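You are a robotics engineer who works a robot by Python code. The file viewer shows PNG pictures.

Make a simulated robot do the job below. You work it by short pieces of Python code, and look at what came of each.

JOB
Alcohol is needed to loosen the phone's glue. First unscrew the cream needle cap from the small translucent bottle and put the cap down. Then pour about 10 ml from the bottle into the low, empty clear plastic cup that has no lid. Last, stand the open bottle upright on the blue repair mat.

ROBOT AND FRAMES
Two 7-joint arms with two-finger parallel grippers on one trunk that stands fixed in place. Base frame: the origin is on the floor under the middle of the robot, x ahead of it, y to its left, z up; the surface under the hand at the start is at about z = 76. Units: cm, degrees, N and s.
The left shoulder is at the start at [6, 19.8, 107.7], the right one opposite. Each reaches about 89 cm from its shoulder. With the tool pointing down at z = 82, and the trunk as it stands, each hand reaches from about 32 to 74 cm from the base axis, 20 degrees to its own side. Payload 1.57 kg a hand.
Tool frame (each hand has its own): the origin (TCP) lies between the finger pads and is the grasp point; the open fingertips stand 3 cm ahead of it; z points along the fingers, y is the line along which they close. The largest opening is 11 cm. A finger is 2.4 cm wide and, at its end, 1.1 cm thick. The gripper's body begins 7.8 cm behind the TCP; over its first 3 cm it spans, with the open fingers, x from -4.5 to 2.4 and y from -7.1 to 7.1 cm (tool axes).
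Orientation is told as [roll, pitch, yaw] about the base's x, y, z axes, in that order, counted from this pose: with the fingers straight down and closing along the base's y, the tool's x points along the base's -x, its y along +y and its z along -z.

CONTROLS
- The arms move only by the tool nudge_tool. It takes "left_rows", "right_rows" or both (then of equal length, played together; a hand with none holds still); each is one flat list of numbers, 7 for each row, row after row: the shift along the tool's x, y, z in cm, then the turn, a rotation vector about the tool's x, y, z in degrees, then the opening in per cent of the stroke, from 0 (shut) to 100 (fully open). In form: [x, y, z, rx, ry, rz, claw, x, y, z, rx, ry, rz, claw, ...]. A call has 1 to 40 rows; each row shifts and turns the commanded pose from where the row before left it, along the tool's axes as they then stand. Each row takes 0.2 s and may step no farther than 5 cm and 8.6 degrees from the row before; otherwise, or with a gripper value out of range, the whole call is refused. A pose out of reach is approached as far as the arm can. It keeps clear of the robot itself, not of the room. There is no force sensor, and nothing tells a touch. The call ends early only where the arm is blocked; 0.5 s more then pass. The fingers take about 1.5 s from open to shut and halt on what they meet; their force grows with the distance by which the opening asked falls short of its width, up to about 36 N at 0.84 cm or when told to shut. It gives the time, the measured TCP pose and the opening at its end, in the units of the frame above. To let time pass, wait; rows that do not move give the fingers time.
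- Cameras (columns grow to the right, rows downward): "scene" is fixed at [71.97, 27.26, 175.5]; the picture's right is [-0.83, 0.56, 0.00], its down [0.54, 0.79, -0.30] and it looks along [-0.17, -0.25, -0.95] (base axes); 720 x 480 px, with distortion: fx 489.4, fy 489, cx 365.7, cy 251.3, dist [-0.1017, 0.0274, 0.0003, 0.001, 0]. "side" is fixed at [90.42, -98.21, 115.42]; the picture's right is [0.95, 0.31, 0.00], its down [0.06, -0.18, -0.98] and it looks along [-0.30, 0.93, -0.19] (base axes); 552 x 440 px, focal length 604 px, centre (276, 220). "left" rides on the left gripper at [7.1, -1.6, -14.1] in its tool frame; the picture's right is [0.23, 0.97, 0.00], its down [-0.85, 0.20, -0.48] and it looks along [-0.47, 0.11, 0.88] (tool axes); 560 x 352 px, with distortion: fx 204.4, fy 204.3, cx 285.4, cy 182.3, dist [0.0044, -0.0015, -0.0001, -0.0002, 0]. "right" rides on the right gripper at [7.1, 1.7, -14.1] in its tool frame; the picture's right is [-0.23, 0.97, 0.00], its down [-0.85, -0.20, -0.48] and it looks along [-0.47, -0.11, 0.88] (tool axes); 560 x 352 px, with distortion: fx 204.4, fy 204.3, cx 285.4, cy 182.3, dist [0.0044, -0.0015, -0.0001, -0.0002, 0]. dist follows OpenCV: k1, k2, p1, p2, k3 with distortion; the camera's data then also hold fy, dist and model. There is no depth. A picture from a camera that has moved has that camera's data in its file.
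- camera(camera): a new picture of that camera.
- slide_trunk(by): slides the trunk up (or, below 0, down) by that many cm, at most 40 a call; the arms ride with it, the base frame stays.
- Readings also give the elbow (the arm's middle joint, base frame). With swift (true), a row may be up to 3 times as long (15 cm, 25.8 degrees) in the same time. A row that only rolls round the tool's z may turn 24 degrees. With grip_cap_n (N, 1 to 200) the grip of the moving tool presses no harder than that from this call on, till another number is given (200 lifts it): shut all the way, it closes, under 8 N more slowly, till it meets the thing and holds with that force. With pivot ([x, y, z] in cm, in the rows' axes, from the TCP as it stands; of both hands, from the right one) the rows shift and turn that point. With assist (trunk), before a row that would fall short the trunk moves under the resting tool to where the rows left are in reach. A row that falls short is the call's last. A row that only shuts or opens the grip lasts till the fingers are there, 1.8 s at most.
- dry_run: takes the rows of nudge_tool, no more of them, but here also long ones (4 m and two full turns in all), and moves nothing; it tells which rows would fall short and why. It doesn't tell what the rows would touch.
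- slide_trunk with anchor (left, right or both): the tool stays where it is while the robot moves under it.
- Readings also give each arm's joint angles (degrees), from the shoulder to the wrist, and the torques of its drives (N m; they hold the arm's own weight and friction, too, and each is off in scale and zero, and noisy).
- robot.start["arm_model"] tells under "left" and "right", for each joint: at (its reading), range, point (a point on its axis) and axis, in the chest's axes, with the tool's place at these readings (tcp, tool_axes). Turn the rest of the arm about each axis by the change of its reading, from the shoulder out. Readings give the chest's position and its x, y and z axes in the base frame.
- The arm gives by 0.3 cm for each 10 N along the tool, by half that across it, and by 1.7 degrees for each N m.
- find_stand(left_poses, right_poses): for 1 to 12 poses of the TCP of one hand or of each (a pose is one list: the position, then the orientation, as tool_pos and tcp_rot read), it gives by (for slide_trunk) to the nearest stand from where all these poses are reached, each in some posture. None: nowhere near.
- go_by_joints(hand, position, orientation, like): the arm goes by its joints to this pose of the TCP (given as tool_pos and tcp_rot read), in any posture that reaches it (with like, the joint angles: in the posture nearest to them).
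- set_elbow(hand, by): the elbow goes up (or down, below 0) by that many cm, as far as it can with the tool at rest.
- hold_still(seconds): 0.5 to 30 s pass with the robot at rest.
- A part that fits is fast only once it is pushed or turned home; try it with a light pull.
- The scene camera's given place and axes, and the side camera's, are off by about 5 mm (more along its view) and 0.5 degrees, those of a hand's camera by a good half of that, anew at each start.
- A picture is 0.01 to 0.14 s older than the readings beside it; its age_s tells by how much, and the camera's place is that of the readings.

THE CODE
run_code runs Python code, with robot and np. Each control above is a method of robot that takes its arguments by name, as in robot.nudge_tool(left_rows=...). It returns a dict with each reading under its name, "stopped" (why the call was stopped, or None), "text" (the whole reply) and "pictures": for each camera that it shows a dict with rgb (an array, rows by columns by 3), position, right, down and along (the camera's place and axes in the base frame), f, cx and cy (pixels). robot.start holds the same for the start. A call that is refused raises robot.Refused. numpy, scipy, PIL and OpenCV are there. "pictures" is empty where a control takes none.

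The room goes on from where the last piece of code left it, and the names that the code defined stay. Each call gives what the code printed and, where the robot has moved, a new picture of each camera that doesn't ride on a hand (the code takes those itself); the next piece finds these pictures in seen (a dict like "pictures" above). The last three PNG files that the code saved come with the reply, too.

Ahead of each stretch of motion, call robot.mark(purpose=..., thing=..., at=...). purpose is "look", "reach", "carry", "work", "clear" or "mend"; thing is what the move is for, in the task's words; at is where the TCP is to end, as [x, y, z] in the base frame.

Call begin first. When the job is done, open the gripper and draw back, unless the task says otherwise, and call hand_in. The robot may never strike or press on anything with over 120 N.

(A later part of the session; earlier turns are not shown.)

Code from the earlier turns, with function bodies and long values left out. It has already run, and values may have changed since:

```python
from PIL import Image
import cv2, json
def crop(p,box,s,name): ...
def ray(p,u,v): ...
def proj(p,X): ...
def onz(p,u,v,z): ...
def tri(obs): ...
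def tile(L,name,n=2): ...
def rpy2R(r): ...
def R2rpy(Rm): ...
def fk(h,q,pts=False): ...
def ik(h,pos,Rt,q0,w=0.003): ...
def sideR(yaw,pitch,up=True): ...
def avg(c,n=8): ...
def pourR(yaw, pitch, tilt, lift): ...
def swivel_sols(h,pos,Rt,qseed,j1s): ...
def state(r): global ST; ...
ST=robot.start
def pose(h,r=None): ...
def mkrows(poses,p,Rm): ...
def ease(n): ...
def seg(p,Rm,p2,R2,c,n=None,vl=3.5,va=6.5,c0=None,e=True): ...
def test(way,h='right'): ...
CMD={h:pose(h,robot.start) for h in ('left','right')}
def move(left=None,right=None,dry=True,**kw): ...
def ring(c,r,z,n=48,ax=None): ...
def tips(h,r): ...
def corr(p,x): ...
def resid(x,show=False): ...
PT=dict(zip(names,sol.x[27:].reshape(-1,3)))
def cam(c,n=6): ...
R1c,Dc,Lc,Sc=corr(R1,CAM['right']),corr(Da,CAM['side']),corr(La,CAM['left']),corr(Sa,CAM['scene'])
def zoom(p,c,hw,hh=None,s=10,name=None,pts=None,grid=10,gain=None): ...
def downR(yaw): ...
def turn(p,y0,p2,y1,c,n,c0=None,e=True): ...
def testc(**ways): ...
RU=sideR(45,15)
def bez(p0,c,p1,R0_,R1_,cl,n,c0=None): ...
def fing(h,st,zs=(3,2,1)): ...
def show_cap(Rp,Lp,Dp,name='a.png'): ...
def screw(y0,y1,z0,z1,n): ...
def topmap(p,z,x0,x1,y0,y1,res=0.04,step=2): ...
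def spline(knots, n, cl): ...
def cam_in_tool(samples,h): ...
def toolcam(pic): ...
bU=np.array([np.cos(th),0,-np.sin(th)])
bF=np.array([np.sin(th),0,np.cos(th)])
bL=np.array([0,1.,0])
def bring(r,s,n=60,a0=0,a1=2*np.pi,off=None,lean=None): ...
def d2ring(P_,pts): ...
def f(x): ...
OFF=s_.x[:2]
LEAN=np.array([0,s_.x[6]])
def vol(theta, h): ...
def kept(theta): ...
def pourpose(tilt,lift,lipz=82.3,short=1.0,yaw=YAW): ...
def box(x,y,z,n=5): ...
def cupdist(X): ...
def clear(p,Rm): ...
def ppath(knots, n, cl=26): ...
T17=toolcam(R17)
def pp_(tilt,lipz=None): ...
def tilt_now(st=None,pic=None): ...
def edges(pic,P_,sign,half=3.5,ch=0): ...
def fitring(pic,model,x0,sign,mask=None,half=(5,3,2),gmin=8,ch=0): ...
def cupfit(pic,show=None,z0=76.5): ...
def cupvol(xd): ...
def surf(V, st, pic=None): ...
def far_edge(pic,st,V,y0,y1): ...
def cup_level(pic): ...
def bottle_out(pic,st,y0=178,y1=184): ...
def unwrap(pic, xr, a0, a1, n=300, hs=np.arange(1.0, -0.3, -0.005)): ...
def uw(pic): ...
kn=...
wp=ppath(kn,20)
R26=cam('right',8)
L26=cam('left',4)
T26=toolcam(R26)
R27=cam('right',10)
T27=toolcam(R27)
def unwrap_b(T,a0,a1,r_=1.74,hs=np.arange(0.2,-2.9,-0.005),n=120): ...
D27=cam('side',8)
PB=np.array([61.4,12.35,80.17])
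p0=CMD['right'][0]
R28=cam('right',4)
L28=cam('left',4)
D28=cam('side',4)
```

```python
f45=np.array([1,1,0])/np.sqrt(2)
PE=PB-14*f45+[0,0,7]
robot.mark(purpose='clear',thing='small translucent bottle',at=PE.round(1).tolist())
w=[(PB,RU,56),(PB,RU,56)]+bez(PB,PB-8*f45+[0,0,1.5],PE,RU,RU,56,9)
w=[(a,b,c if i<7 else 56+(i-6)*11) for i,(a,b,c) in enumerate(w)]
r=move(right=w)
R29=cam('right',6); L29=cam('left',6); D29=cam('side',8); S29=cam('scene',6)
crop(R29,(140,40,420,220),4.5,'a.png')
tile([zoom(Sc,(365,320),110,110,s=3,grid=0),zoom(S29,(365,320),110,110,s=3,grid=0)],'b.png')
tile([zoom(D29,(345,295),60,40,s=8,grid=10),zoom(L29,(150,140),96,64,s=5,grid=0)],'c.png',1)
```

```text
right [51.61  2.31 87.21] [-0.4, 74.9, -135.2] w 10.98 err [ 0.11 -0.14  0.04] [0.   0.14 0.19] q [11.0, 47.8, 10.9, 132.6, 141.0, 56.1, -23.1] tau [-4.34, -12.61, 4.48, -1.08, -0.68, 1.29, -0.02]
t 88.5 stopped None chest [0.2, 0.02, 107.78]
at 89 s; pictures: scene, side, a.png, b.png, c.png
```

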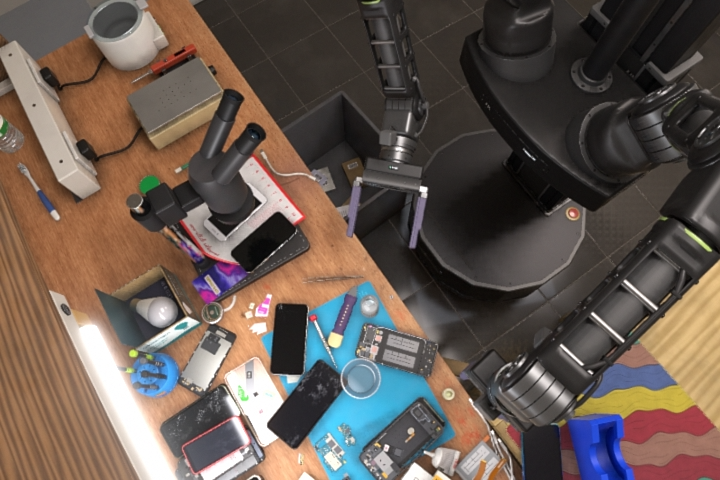

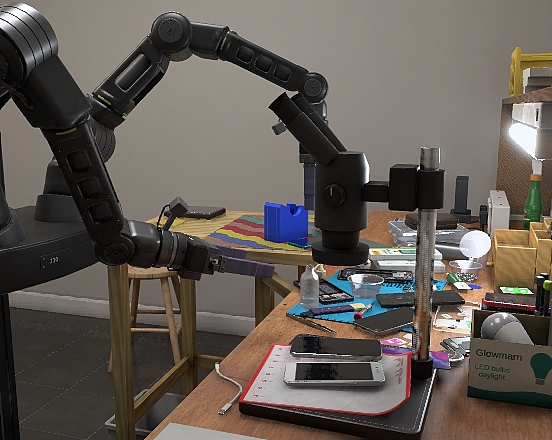

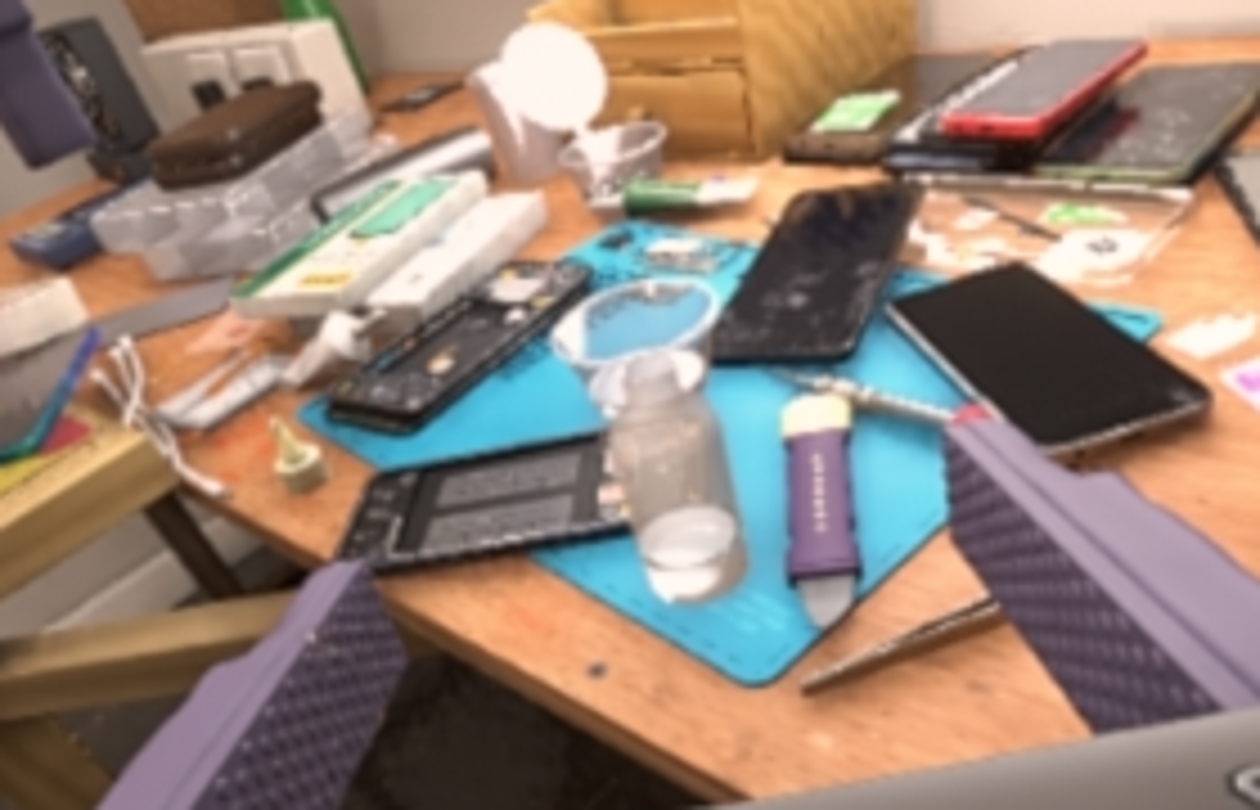

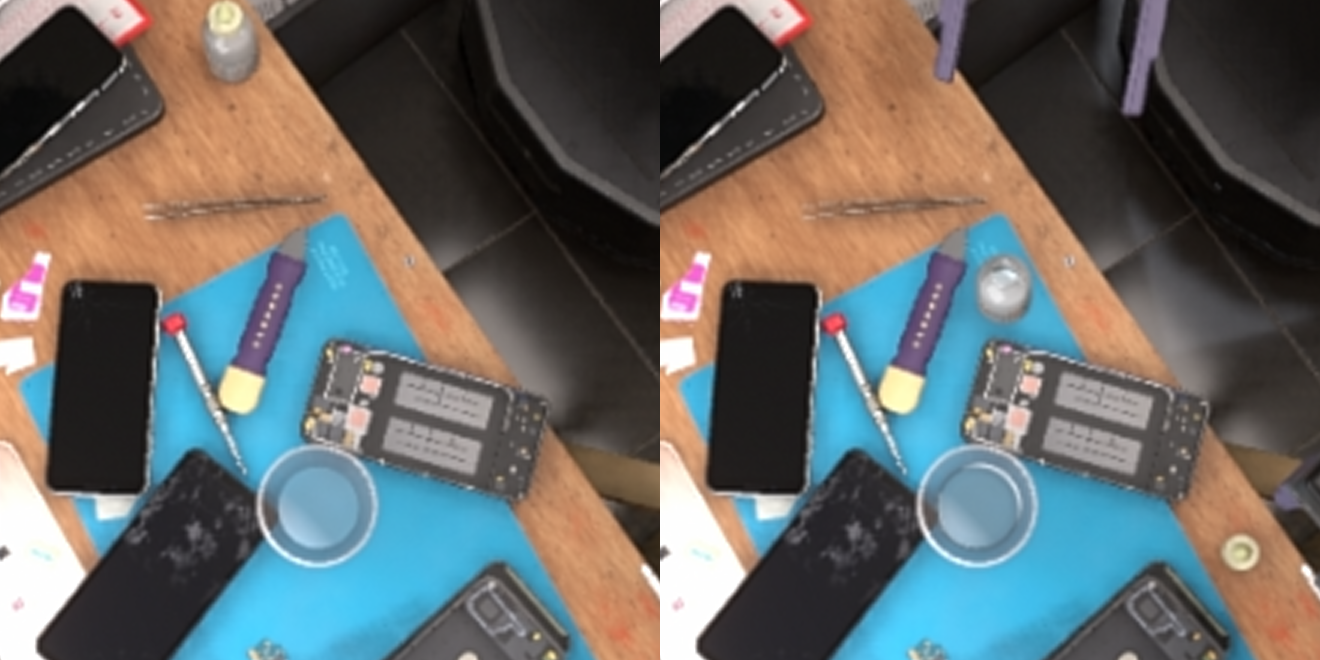

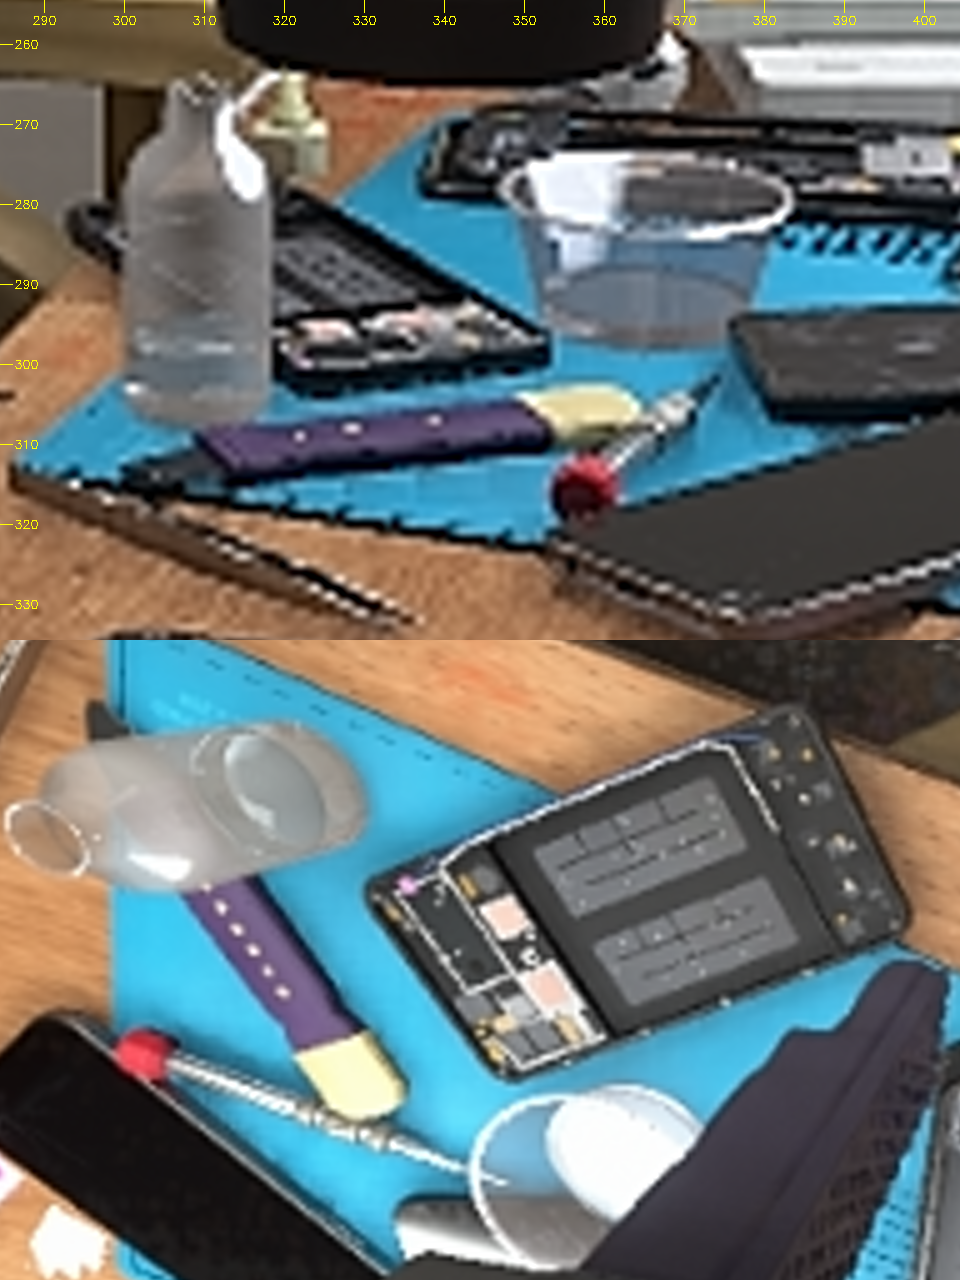

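```python
a=np.asarray(Sc['rgb']);b=np.asarray(S29['rgb']); b=b*(a[250:470,120:450].mean()/b[250:470,120:450].mean())
d=np.abs(a-b).max(2)
Image.fromarray(np.clip(d*4,0,255).astype(np.uint8)).resize((1440,960)).save('a.png')
cz=76.4
o=[]
for h_ in (0.35,0.45,0.55):
    o.append(zoom(D29,(365,292),18,10,s=24,grid=5,gain=(60,170),pts=ring(PT['rim'],2.653+0.273*h_,cz+h_,60)))
o.append(zoom(Dc,(365,292),18,10,s=24,grid=5,gain=(60,170),pts=ring(PT['rim'],2.653,cz,60)))
tile(o,'b.png')
o=[zoom(L29,(105,103),30,22,s=12,grid=5,gain=(100,220),pts=ring([61.45,12.32],1.72,80.18+s__,50)) for s__ in (-1.75,-2.0)]
tile(o,'c.png')
```

```text
at 89 s; pictures: a.png, b.png, c.png
```

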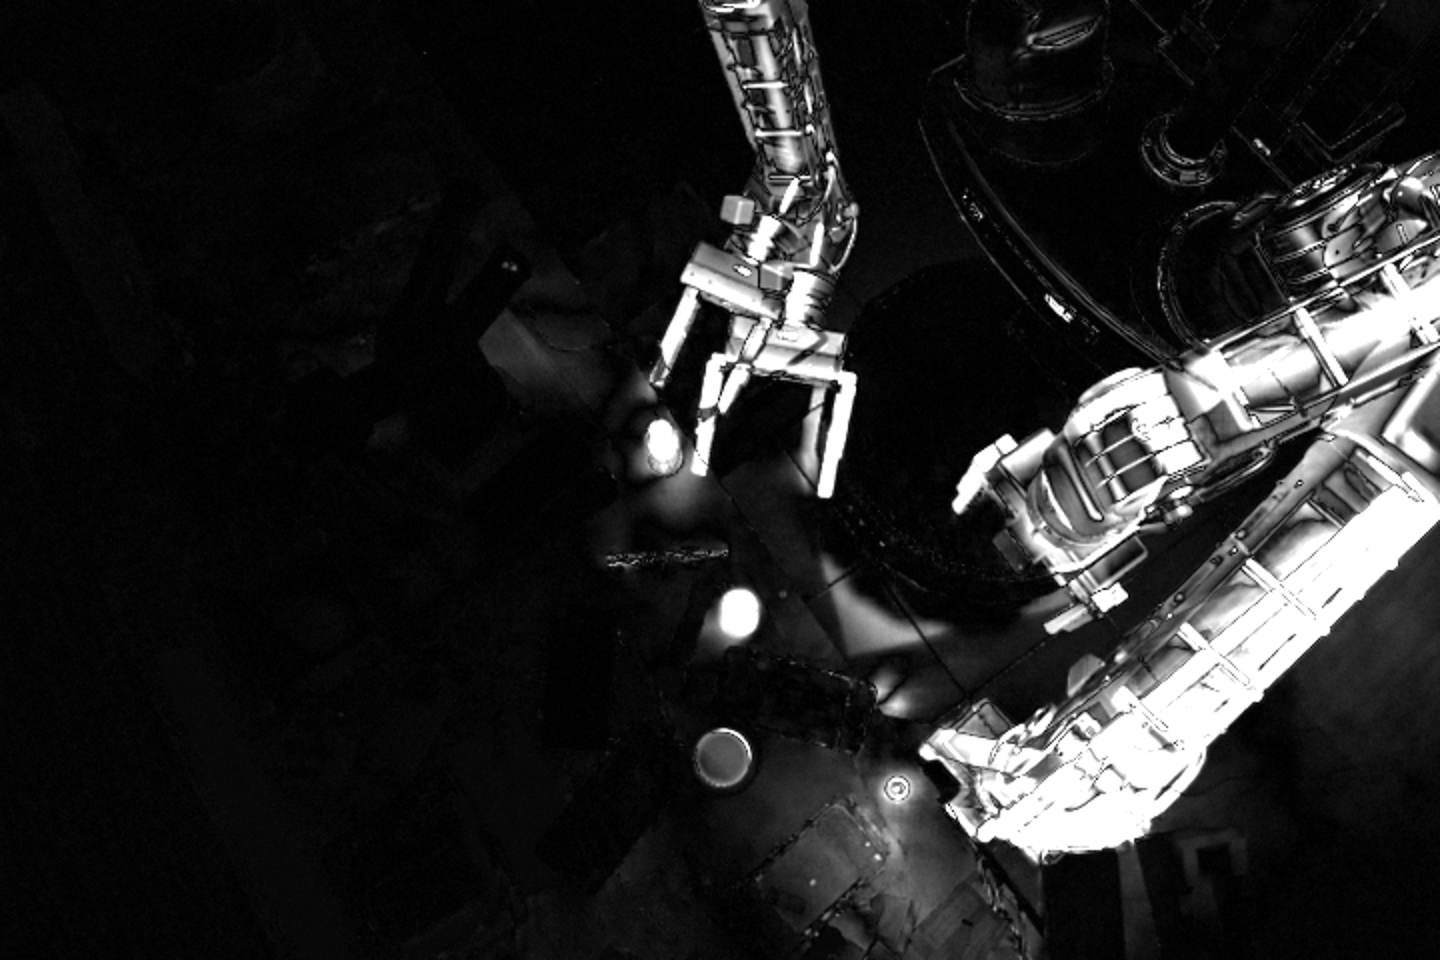

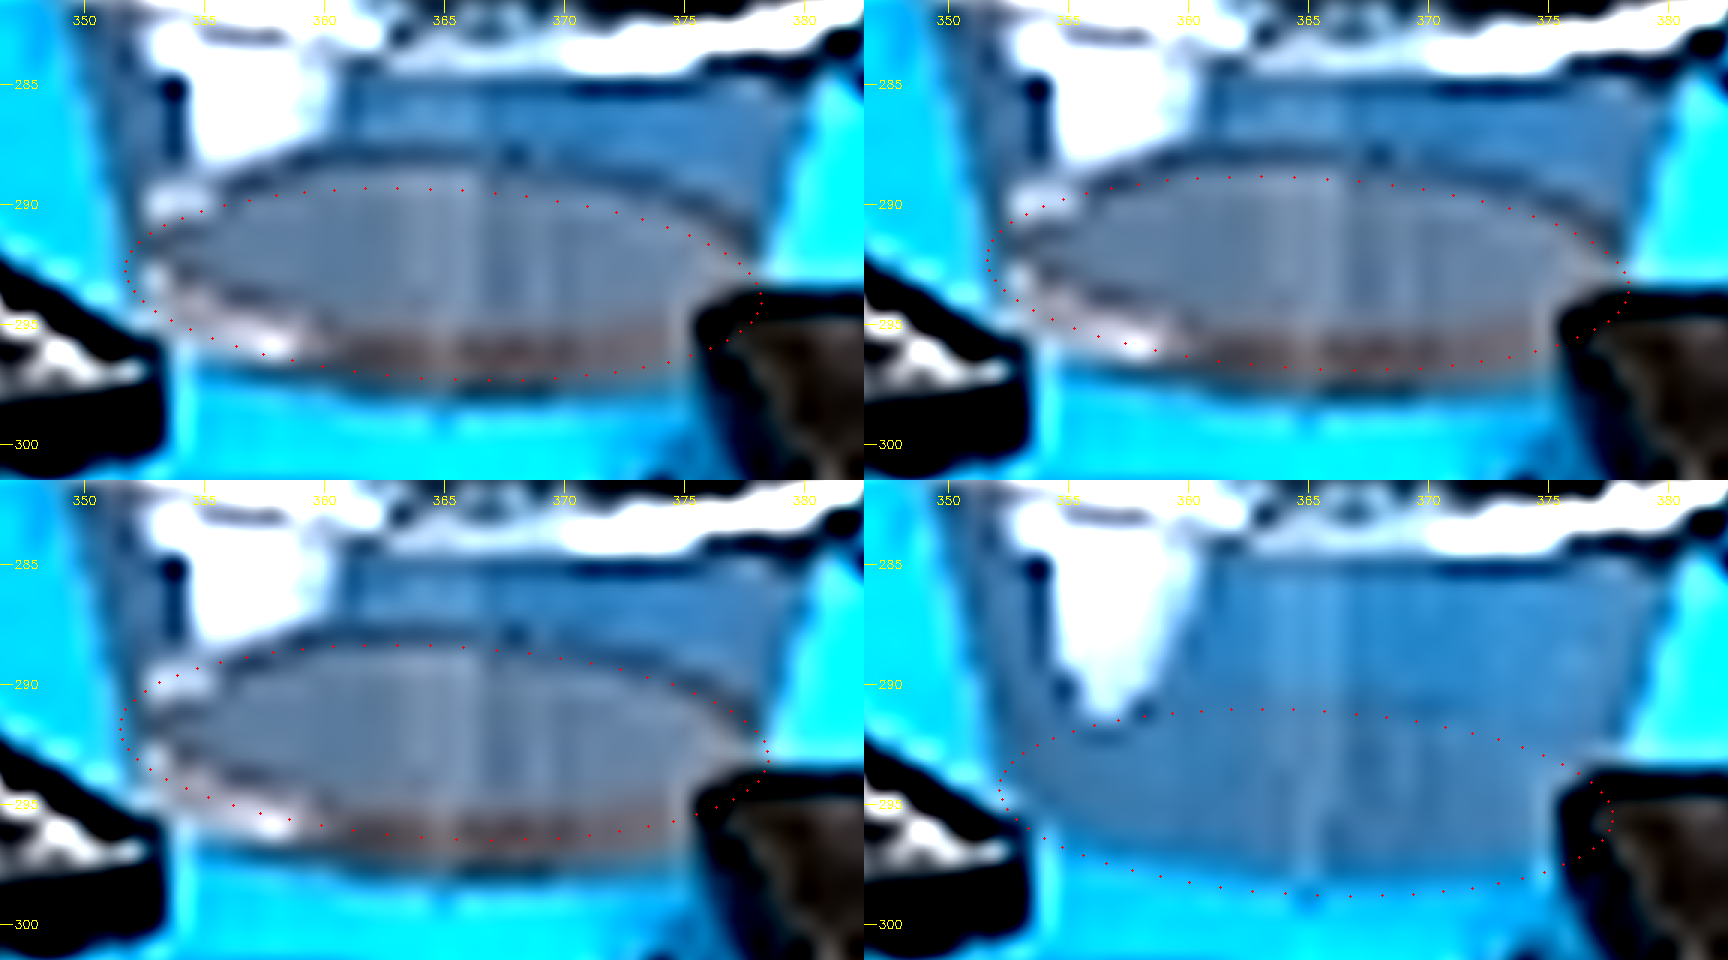

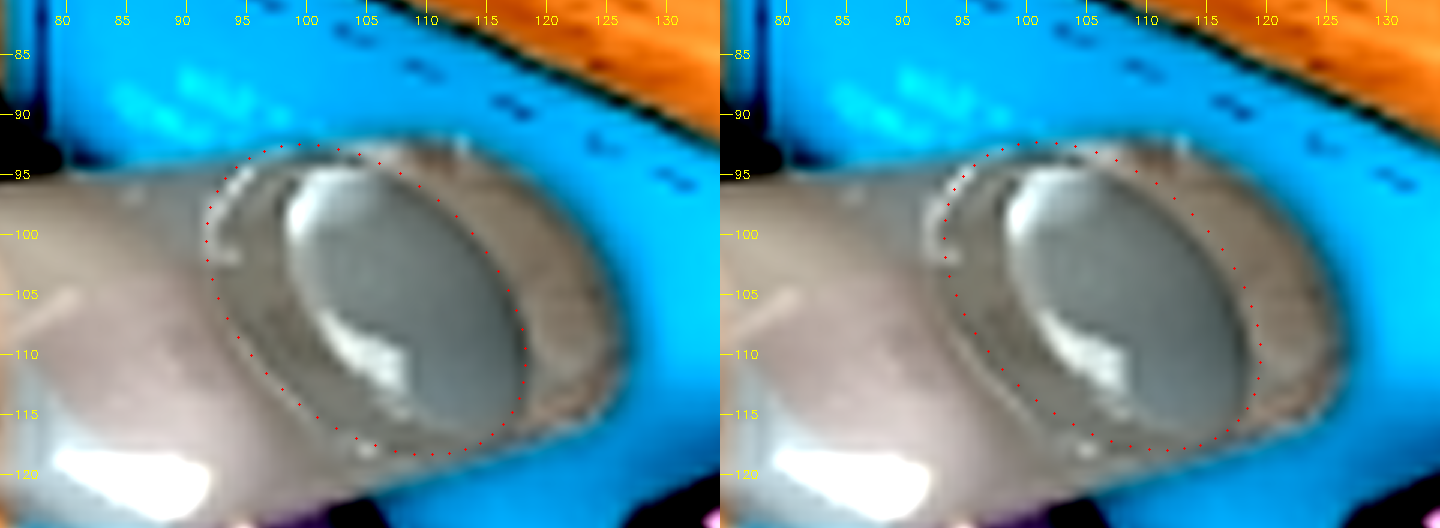

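Request:
hand_in()

```text
Handed in.
```

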